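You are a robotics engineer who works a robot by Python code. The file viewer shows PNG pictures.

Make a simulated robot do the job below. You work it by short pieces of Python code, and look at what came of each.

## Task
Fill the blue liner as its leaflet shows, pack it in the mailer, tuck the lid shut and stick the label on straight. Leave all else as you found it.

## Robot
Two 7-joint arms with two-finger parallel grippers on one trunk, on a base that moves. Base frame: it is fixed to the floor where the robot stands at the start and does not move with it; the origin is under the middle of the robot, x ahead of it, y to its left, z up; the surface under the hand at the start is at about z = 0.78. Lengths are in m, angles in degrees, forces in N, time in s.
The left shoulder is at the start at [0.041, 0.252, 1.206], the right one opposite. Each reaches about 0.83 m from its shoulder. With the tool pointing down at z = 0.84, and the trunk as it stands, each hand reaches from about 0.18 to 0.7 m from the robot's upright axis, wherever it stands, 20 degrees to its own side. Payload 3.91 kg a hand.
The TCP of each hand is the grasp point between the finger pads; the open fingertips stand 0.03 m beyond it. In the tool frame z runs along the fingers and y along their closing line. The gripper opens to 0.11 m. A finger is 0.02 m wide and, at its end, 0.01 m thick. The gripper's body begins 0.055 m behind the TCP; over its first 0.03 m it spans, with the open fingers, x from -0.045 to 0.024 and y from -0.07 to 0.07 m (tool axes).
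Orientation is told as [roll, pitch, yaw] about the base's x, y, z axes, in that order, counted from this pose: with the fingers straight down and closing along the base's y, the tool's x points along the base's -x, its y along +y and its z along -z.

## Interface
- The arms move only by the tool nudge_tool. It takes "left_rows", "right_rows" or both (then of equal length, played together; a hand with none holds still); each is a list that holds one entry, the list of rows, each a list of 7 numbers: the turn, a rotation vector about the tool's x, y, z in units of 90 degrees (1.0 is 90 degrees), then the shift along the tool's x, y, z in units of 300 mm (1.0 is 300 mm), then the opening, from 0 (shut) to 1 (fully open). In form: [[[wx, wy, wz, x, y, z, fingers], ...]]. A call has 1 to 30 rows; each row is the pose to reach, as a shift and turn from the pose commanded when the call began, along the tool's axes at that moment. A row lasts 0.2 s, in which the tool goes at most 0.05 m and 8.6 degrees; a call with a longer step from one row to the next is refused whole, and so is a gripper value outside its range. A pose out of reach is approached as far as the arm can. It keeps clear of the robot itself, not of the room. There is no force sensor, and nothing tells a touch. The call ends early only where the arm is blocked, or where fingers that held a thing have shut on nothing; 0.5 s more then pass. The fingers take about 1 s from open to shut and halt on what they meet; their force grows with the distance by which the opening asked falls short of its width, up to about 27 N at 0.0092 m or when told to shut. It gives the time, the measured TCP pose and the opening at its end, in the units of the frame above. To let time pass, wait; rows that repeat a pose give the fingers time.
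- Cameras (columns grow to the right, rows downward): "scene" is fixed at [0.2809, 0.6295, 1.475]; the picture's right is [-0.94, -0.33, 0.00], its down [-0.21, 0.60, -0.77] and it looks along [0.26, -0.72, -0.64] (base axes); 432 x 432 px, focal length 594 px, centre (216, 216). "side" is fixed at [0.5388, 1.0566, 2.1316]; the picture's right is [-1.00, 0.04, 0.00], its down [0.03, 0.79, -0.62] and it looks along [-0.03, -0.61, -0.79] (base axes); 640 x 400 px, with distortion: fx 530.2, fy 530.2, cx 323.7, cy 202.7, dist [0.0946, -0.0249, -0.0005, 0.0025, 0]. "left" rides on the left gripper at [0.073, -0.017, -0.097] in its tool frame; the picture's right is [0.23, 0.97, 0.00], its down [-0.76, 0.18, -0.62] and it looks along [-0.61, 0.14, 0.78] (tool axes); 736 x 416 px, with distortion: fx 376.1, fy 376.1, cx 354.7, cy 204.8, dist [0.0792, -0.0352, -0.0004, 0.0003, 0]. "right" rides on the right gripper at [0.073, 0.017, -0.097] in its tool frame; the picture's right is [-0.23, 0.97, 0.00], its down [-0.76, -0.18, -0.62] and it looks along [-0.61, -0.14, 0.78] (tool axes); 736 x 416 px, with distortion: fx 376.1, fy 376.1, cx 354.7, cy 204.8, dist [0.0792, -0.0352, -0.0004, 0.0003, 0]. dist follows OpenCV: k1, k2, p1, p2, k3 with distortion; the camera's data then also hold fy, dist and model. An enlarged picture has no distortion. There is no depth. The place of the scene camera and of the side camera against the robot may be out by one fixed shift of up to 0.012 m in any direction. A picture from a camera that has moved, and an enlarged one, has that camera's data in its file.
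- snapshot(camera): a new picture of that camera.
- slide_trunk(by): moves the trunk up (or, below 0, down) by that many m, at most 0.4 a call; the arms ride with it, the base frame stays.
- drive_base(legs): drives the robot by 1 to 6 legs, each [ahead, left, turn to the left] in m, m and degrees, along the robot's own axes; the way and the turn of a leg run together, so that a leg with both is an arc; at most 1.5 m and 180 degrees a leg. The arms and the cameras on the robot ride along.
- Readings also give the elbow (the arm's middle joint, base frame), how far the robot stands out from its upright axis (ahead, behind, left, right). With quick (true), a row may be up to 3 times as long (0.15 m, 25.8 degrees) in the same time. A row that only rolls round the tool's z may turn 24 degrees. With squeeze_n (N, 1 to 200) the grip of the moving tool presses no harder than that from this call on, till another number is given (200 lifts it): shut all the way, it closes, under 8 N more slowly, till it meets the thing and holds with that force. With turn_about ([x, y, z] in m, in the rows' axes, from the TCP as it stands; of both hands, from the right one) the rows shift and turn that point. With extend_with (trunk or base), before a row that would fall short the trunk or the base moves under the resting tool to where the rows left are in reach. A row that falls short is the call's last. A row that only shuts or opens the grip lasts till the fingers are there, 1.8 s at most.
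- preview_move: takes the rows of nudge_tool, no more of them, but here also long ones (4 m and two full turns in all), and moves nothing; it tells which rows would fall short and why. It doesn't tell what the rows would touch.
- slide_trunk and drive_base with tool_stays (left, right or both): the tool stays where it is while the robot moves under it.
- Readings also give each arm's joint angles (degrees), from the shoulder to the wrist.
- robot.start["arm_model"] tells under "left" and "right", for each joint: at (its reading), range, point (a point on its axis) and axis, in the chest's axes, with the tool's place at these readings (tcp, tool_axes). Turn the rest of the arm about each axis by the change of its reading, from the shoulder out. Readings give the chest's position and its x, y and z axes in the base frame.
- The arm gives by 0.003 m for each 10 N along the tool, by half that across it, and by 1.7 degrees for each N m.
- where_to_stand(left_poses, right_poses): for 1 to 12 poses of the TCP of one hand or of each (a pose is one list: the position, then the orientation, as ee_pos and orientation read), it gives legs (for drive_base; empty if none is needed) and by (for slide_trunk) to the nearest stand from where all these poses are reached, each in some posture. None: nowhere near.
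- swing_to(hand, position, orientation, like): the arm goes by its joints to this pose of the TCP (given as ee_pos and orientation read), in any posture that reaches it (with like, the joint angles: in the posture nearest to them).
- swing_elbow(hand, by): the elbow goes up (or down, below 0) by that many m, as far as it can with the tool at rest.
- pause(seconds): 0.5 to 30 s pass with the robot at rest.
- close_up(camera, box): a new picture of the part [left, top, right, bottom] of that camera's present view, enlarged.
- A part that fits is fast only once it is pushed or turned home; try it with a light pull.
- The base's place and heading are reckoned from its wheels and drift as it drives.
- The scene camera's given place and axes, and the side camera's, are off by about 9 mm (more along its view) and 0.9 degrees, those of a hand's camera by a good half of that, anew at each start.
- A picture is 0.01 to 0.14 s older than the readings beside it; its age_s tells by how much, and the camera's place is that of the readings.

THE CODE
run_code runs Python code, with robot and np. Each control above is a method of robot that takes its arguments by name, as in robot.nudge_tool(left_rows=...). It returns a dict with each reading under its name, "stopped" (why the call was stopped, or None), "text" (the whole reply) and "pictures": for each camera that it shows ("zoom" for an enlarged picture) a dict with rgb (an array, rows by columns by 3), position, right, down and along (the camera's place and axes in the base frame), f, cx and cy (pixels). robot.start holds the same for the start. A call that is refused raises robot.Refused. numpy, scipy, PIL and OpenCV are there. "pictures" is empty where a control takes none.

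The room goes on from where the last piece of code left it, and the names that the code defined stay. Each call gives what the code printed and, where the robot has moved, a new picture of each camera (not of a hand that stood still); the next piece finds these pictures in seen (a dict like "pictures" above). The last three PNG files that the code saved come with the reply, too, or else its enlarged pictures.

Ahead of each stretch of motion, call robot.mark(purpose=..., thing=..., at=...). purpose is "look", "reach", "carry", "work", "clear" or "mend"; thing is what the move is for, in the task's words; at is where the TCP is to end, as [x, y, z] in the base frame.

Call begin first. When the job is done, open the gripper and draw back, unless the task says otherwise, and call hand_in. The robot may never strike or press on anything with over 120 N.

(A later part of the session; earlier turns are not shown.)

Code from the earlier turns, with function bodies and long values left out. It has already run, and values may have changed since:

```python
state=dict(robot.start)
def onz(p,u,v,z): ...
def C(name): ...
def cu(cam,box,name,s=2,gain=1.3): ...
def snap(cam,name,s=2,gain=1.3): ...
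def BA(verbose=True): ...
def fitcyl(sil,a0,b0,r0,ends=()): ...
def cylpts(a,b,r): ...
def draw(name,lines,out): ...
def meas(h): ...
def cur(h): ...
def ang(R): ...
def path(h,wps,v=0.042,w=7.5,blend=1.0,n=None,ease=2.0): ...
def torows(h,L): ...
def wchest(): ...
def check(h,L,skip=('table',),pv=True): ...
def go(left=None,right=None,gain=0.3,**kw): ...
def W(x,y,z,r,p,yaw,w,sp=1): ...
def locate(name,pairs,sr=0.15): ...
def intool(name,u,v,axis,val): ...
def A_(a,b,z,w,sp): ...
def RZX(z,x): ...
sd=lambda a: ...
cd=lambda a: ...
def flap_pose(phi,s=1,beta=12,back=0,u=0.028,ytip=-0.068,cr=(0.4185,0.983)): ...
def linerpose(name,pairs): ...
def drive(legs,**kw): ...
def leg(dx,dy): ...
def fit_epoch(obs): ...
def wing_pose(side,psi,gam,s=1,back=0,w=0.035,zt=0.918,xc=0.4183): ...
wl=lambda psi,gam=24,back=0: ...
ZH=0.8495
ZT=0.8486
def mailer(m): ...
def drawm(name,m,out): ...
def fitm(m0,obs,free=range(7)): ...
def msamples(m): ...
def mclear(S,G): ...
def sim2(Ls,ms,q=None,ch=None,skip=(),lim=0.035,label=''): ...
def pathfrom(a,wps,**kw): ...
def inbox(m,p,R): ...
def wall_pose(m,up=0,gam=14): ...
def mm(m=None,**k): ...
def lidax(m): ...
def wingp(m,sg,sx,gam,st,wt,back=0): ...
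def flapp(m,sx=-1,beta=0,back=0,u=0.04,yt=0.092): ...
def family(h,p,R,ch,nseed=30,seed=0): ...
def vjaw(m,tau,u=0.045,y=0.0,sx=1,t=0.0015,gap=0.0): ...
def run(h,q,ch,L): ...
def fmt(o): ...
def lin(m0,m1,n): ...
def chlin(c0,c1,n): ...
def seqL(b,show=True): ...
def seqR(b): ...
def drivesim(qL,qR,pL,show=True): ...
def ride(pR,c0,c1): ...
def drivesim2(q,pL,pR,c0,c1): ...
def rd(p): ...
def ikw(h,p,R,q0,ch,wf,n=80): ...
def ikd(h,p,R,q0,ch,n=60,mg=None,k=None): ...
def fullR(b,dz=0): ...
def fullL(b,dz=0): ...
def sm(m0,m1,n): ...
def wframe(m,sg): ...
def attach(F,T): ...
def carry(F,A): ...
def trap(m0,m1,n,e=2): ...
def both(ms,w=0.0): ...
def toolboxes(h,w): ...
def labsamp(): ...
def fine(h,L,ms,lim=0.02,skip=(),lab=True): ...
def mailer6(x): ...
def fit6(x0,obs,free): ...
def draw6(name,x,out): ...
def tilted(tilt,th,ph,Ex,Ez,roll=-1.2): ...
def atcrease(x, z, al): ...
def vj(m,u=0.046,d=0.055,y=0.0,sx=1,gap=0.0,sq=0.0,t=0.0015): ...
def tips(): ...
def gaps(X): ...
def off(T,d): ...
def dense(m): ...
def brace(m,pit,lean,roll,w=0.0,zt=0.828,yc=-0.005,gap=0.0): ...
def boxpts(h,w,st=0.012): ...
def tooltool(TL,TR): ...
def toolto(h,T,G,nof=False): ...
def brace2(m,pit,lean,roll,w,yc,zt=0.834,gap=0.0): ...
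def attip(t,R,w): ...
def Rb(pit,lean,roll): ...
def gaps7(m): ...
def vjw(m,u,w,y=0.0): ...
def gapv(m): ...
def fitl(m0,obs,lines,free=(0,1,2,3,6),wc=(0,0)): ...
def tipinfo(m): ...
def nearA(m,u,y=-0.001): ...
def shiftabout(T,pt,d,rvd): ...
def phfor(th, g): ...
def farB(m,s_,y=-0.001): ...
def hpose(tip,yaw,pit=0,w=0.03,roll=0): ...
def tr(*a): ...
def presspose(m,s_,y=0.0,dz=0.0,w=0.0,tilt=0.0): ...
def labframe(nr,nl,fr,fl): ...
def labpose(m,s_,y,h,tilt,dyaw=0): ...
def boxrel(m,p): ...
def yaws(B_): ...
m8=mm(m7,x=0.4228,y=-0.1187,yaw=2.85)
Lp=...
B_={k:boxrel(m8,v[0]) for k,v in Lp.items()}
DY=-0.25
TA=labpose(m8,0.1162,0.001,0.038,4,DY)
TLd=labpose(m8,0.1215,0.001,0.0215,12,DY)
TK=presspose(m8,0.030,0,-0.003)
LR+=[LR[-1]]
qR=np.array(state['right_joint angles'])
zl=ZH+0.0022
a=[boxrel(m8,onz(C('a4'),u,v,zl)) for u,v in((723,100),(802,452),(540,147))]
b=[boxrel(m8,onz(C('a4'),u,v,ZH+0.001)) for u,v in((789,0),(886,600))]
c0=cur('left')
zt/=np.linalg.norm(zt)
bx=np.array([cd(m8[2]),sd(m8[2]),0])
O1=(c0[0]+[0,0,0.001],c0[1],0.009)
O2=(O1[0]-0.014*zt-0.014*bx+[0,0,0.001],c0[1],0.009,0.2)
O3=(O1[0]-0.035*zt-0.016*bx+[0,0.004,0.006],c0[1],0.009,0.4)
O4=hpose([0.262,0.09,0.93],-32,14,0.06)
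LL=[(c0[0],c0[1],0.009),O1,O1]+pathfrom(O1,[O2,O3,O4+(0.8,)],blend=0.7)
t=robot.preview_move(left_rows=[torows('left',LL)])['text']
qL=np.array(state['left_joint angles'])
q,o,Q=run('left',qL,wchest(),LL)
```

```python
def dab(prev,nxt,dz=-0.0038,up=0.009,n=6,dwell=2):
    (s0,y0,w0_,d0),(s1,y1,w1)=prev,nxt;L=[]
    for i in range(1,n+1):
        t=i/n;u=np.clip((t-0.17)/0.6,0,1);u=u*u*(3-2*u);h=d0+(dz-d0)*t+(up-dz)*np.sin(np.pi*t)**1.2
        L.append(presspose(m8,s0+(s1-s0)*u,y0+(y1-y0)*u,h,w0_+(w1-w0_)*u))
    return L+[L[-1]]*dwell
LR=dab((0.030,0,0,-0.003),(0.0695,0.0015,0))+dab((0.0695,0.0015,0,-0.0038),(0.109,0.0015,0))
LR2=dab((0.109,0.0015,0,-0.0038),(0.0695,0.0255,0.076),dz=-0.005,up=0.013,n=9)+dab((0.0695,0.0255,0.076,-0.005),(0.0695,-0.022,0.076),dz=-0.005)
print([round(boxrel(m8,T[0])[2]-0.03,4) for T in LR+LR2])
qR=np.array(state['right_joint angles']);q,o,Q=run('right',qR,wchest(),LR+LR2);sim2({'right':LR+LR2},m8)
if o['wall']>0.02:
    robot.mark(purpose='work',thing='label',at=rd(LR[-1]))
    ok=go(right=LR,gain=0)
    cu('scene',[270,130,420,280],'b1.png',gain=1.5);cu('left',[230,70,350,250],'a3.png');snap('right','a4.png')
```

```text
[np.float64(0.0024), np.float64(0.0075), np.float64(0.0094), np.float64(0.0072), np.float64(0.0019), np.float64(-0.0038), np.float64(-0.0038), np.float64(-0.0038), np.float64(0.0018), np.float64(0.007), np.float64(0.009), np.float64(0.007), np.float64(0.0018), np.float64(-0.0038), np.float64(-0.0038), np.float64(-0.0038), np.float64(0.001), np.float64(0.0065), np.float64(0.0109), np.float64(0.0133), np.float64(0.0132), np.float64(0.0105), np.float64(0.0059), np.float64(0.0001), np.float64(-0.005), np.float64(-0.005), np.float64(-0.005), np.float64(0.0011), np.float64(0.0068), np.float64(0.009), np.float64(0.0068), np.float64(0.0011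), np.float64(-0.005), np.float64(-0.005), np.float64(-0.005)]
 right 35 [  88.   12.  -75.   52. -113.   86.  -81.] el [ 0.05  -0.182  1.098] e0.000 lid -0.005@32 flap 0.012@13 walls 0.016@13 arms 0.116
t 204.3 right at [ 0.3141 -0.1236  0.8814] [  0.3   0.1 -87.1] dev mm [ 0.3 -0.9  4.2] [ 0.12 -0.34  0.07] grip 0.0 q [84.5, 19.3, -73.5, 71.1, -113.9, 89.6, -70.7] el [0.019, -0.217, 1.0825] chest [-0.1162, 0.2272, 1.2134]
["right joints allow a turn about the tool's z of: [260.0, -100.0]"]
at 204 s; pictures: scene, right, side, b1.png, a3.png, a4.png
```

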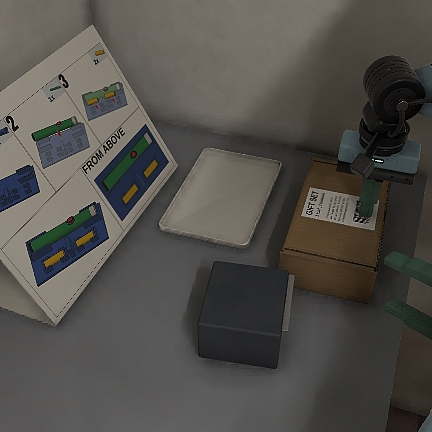

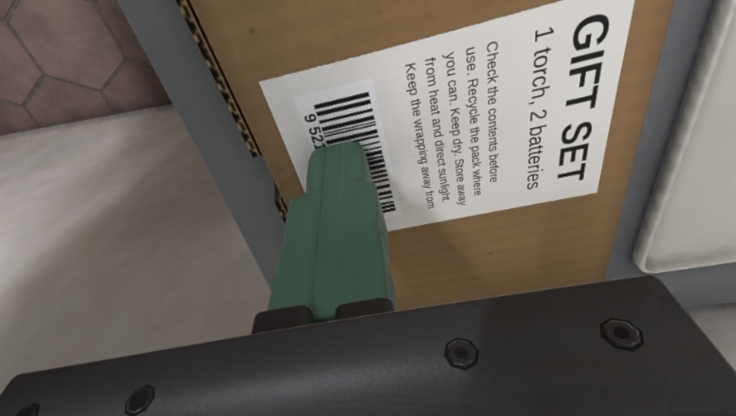

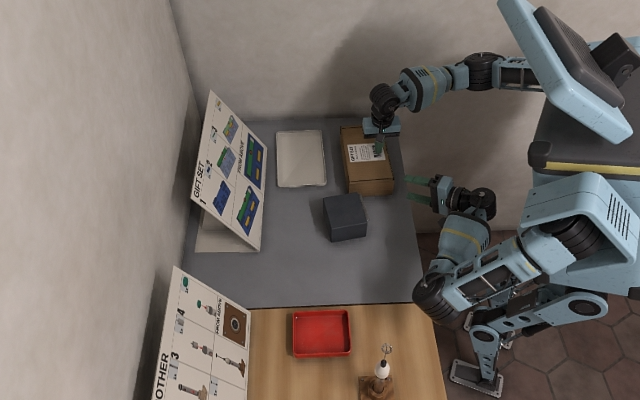

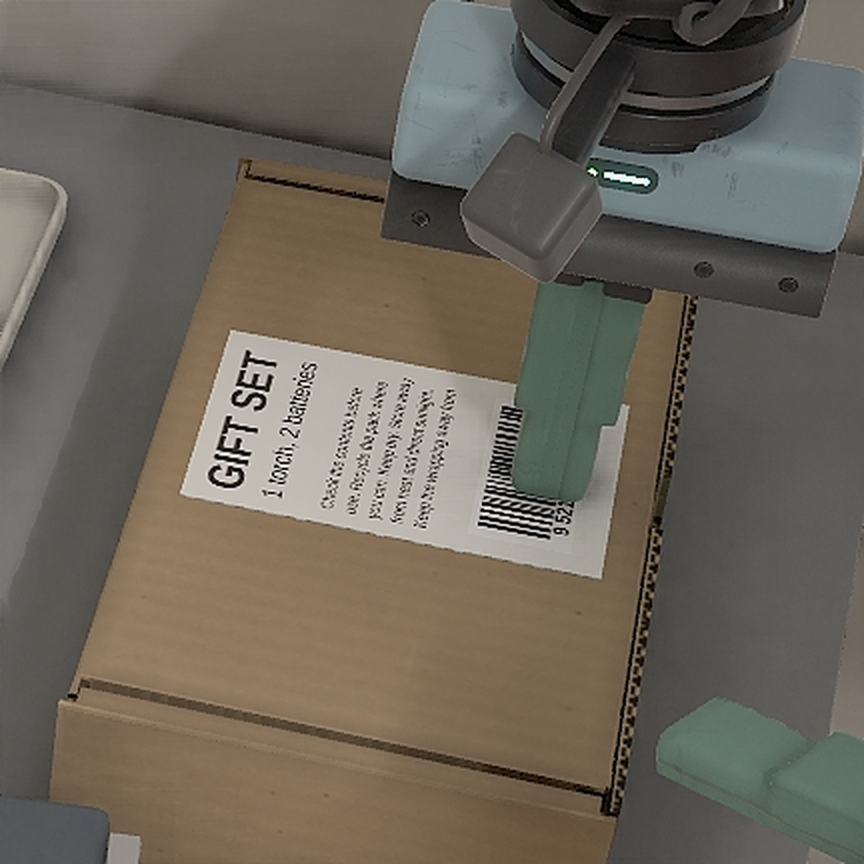

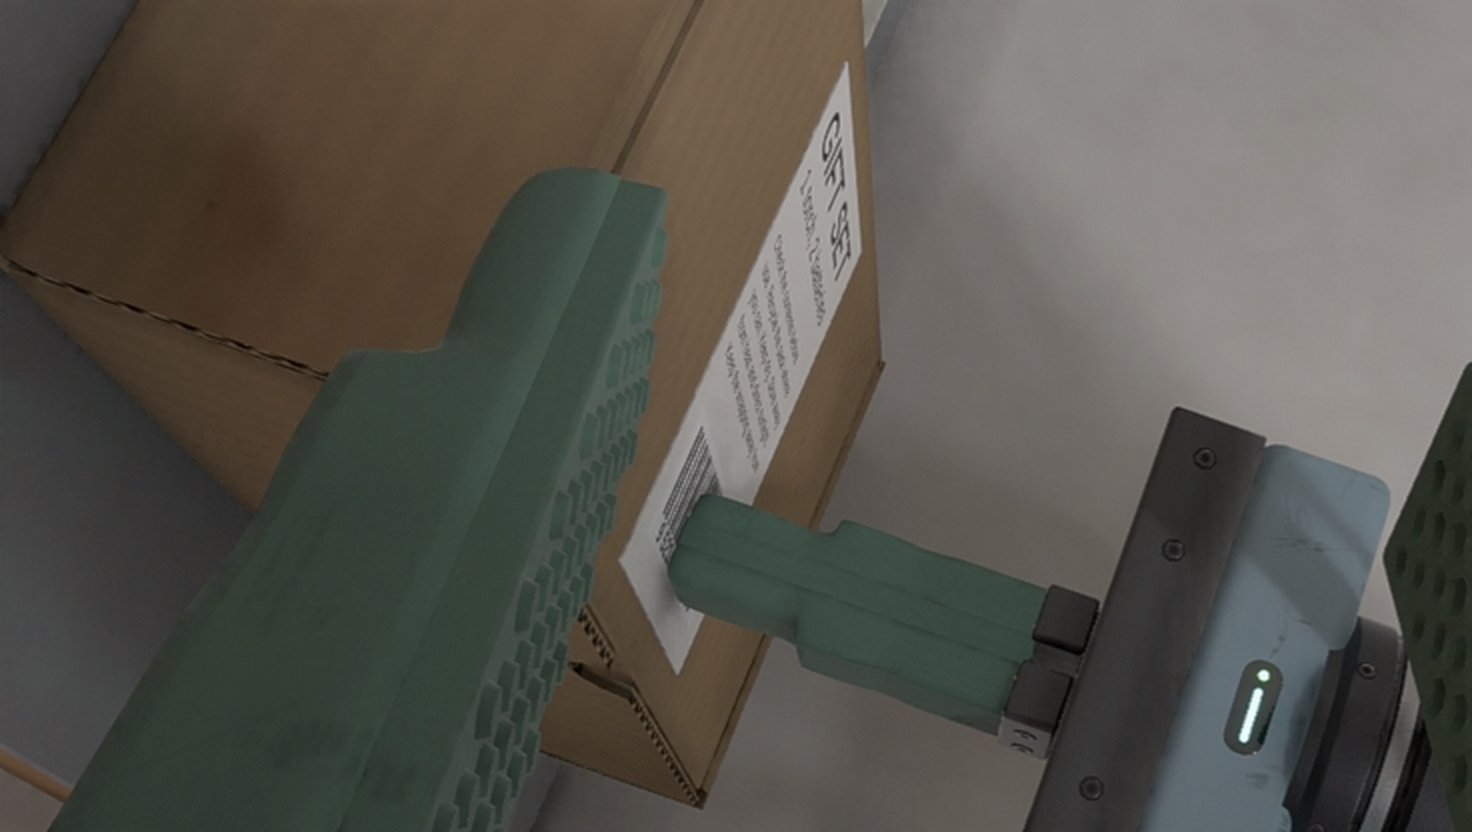

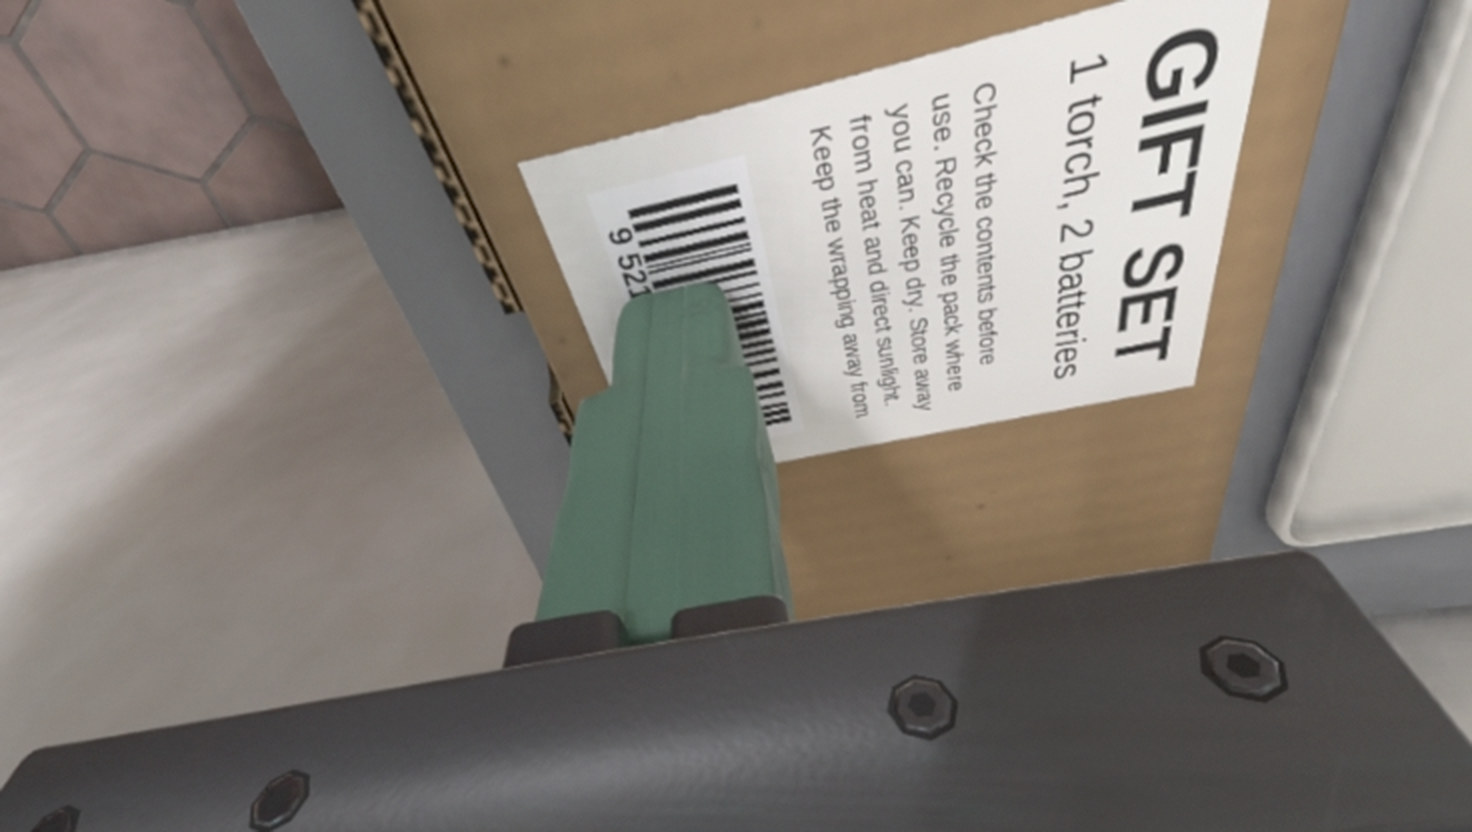

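```python
E0=LR2[-1];E1=presspose(m8,0.0695,-0.022,0.02,0.076);E2=presspose(m8,0.085,0.0,0.125,0.09,tilt=22)
LR3=pathfrom(E0,[E1+(0.35,),E2+(0.8,)],blend=0.7)
qR=np.array(state['right_joint angles']);q,o,Q=run('right',qR,wchest(),LR2+LR3);sim2({'right':LR2+LR3},m8);print(o['wall'])
if o['wall']>0.02:
    robot.mark(purpose='work',thing='label',at=rd(E0))
    ok=go(right=LR2,gain=0)
    if ok:
        robot.mark(purpose='clear',thing='label',at=rd(E2))
        go(right=LR3)
    cu('scene',[270,150,420,310],'b1.png',gain=1.5);cu('left',[230,70,350,250],'a3.png');cu('side',[325,115,425,205],'a2.png')
```

```text
right 27 [  89.   29.  -67.   93. -117.   84.  -62.] el [-0.015 -0.261  1.116] e0.000 lid -0.005@16 flap 0.013@8 walls 0.017@16 arms 0.116
0.045195327760608375
t 208.2 right at [ 0.3542 -0.1452  0.8811] [  0.2  -0.2 -87.2] dev mm [-0.3 -1.1  5.1] [-0.19 -0.24 -0.05] grip 0.0756 q [88.0, 12.1, -74.1, 53.1, -112.9, 86.6, -80.2] el [0.0524, -0.1862, 1.0952] chest [-0.1165, 0.2273, 1.2134]
["right joints allow a turn about the tool's z of: [270.0, -90.0]"]
t 210.2 right at [ 0.3275 -0.1229  1.0036] [ 22.3  -0.4 -87.1] dev mm [ 0.8  0.6 -0.3] [-0.34 -0.35  0.07] grip 0.0899 q [88.4, 29.3, -66.2, 93.5, -118.1, 84.5, -61.7] el [-0.0157, -0.2589, 1.1127] chest [-0.1149, 0.2273, 1.2126]
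["right joints allow a turn about the tool's z of: [260.0, -110.0]"]
at 210 s; pictures: scene, right, side, b1.png, a3.png, a2.png
```

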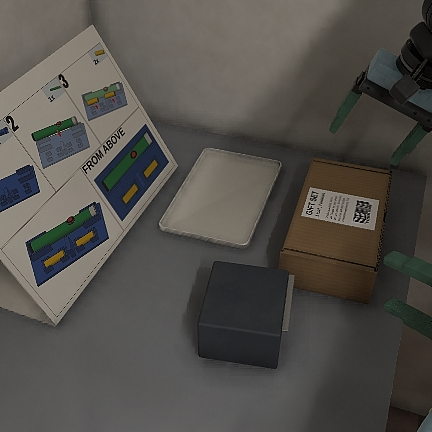

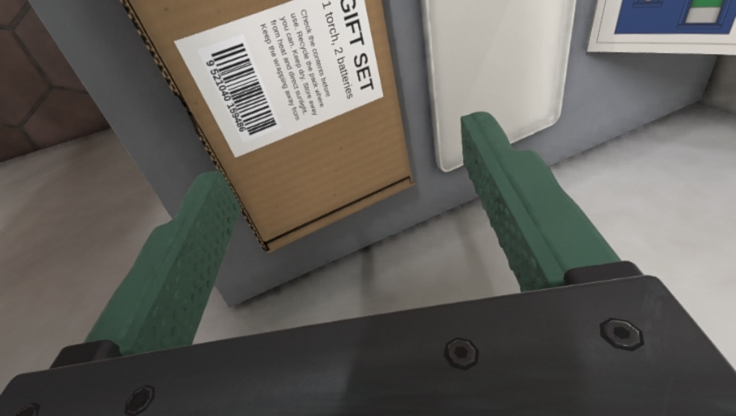

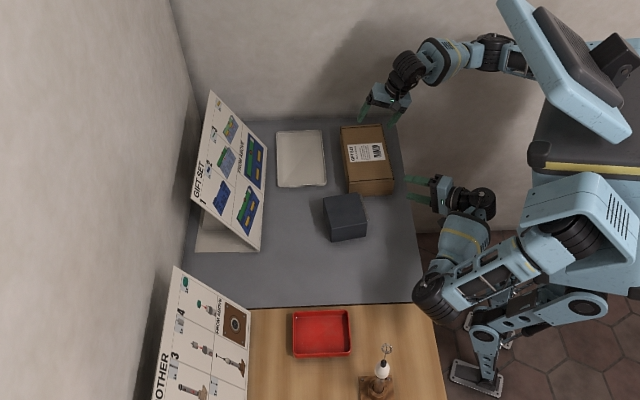

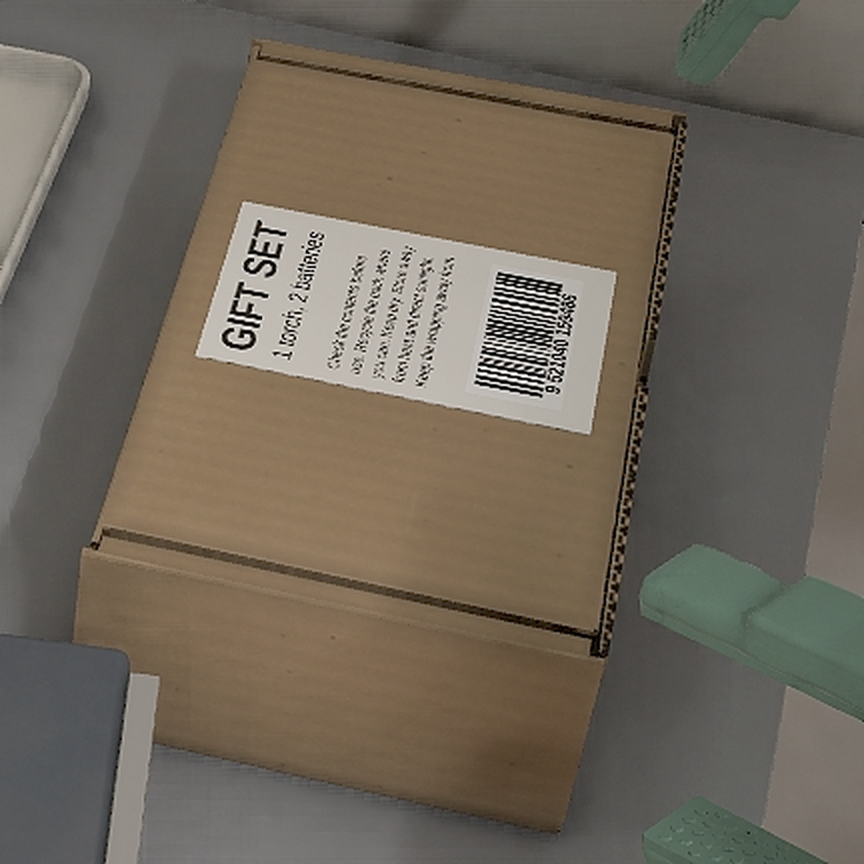

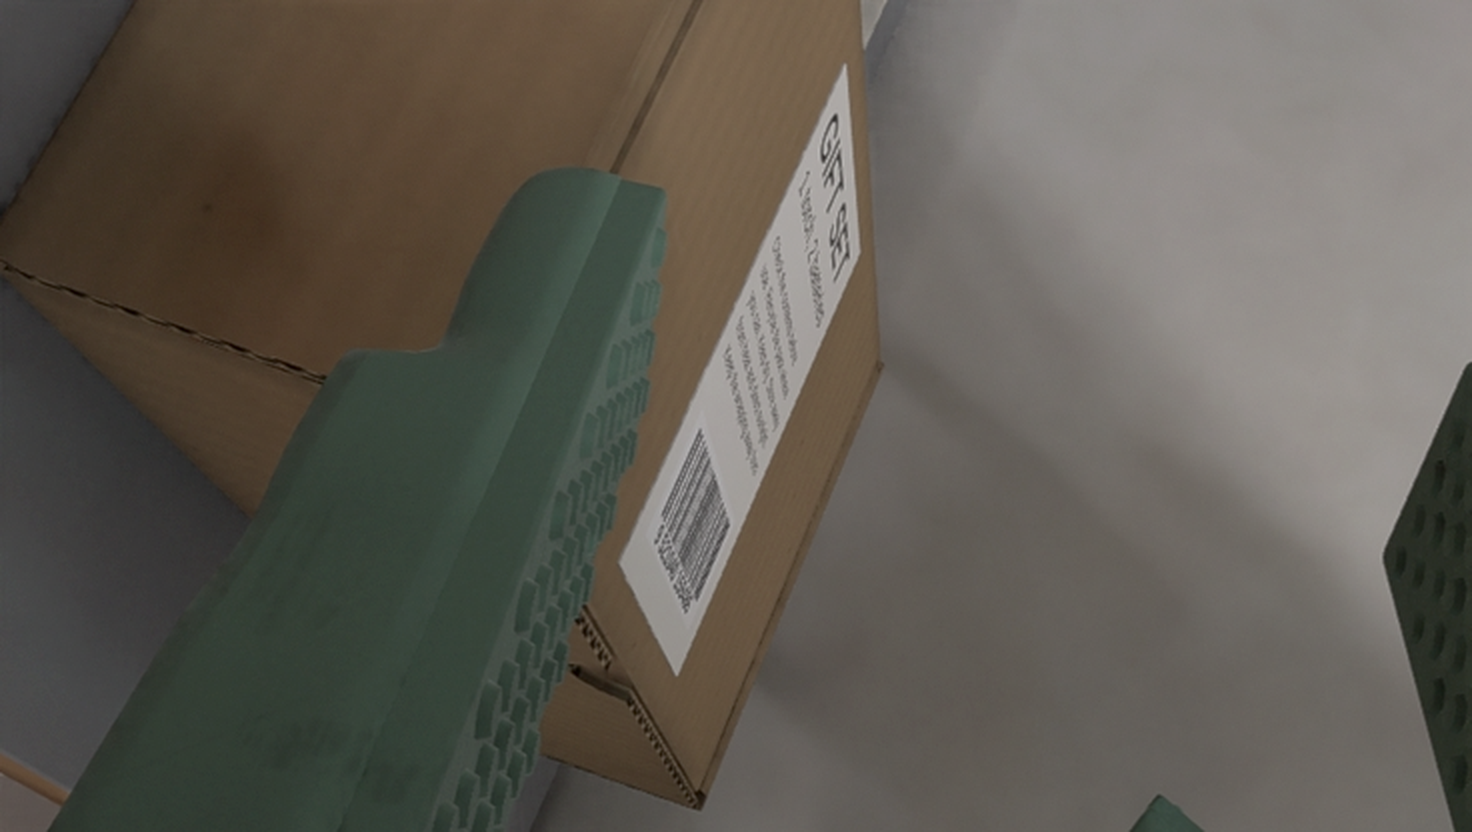

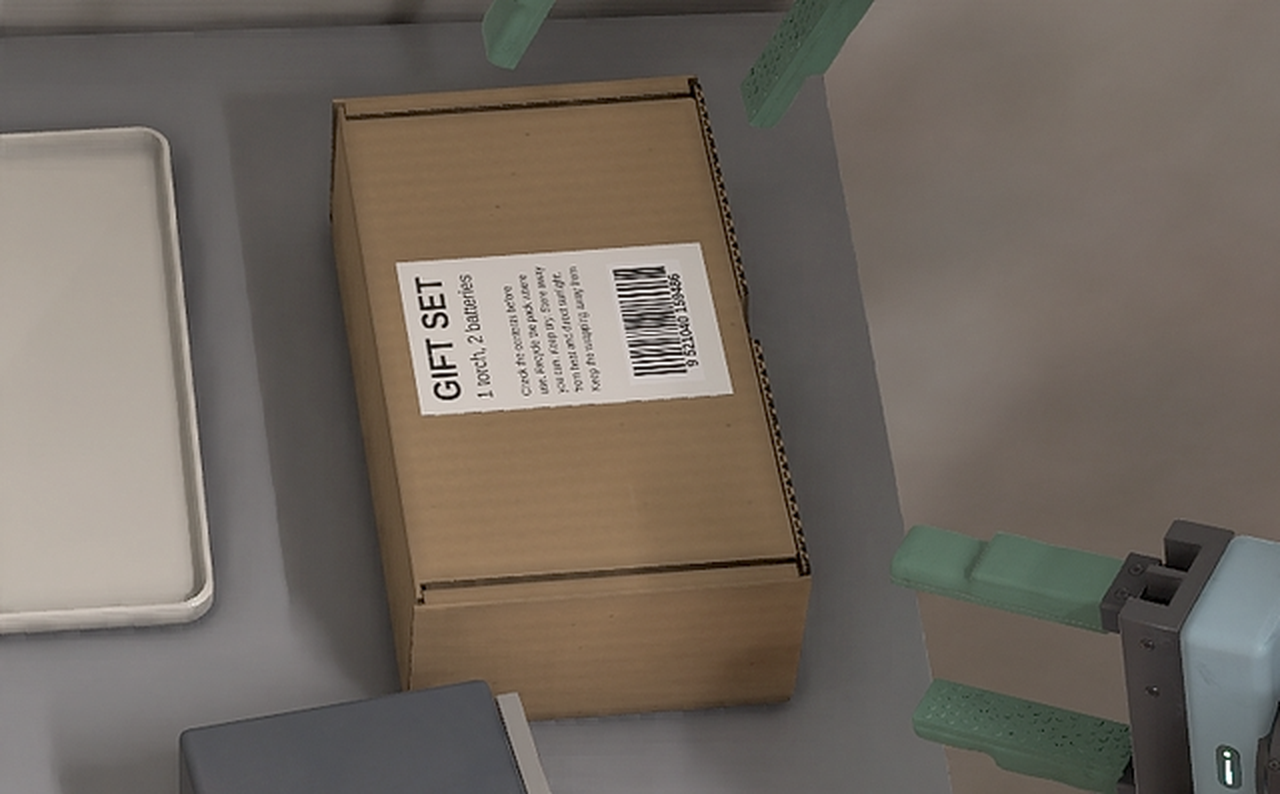

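```python
Lp=dict(NR=tr(('b1',616,272),('a2',699,242),('a3',677,675)),NL=tr(('b1',589,435),('a2',734,394),('a3',620,564)),FR=tr(('b1',243,201),('a2',396,263),('a3',860,253)),FL=tr(('b1',195,356),('a2',422,416),('a3',845,64)))
B_={k:boxrel(m8,v[0]) for k,v in Lp.items()}
for k,v in Lp.items():print(k,v[1],B_[k])
yaws(B_)
m9=fitl(m8,[('a2','BRt',333,101),('a2','BLt',414,606),('a2','FLt',811,575),('a2','FRt',696,76),('b1','BRt',252,40),('b1','BLt',82,550),('b1','FLt',609,659),('b1','FRt',688,116)],[],free=(0,1,2))
from PIL import Image
for cam in('side','scene'):
    a=robot.start['pictures'][cam]['rgb'];b=robot.snapshot(camera=cam)['pictures'][cam]['rgb']
    if cam=='side':a=a[70:400,130:470];b=b[70:400,130:470]
    im=np.hstack([a,b]).astype(np.uint8);Image.fromarray(im).resize((im.shape[1]*2,im.shape[0]*2),Image.LANCZOS).save('cmp_%s.png'%cam)
```

```text
NR [0.0007 0.0005 0.0007] [-0.1259 -0.0364  0.0002]
NL [0.0008 0.0003 0.001 ] [-0.1264  0.0401  0.0006]
FR [0.0008 0.0007 0.0013] [-0.0124 -0.0365  0.0006]
FL [0.0008 0.0007 0.0015] [-0.0127  0.0395  0.0005]
yaw: right -0.05 left -0.31 near 0.38 far 0.22
res mm [ 0.4  0.2  0.3 -0.  -0.1  0.5  0.4  0.3 -0.1 -0.8  0.9 -0.1 -0.8  0.3 -0.6 -0.9 -0.   0. ] 
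mailer [ 0.4226 -0.1187  2.9977  0.     89.     90.     90.    ]
flap edge: -0.2 mm inside of the wall, -61.1 mm above it
at 210 s; pictures: cmp_side.png, cmp_scene.png
```

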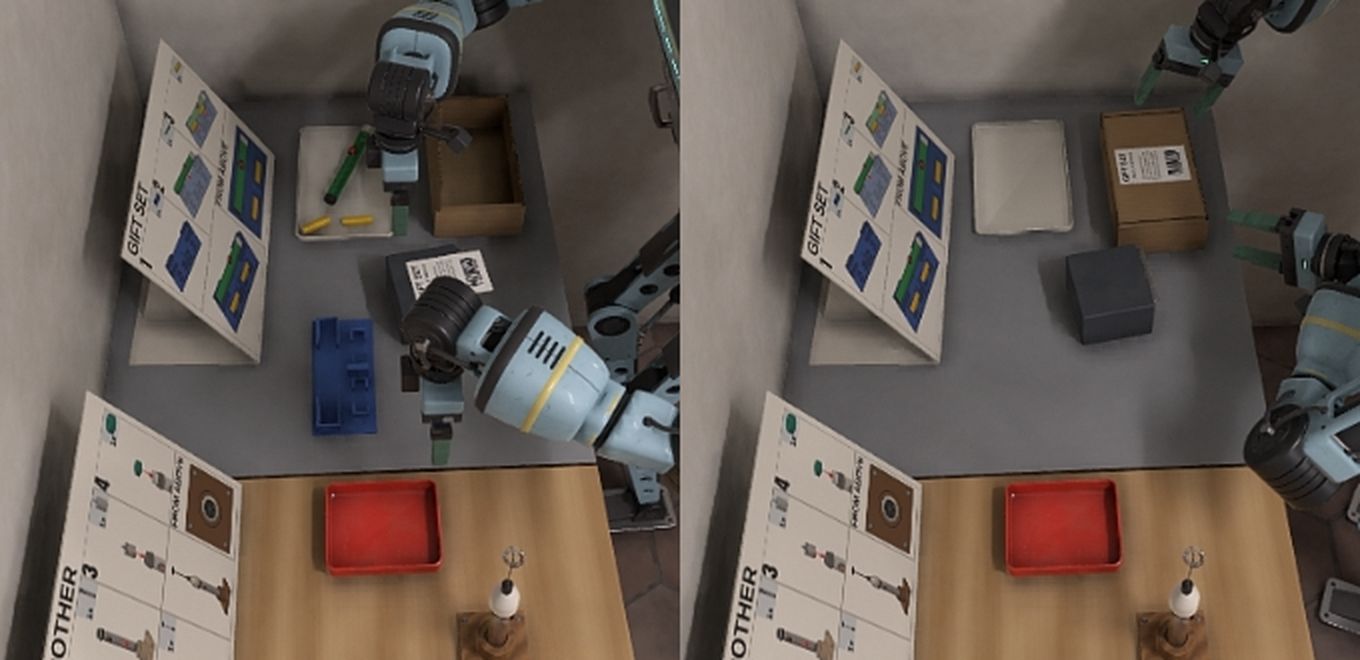

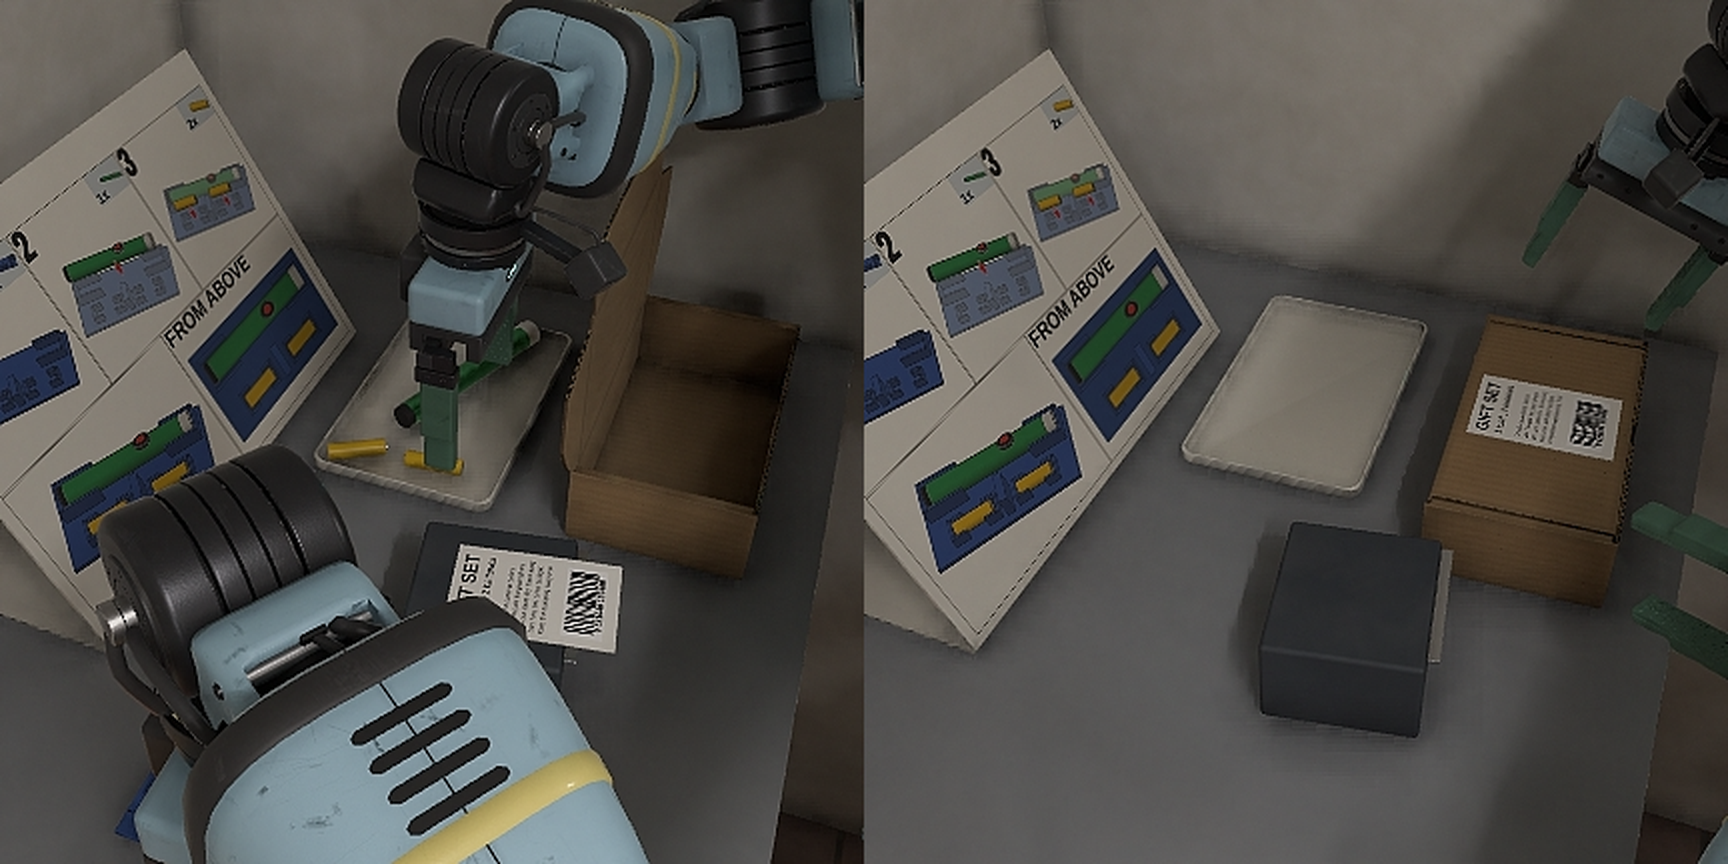

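Request:
hand_in()

```text
Handed in.
```

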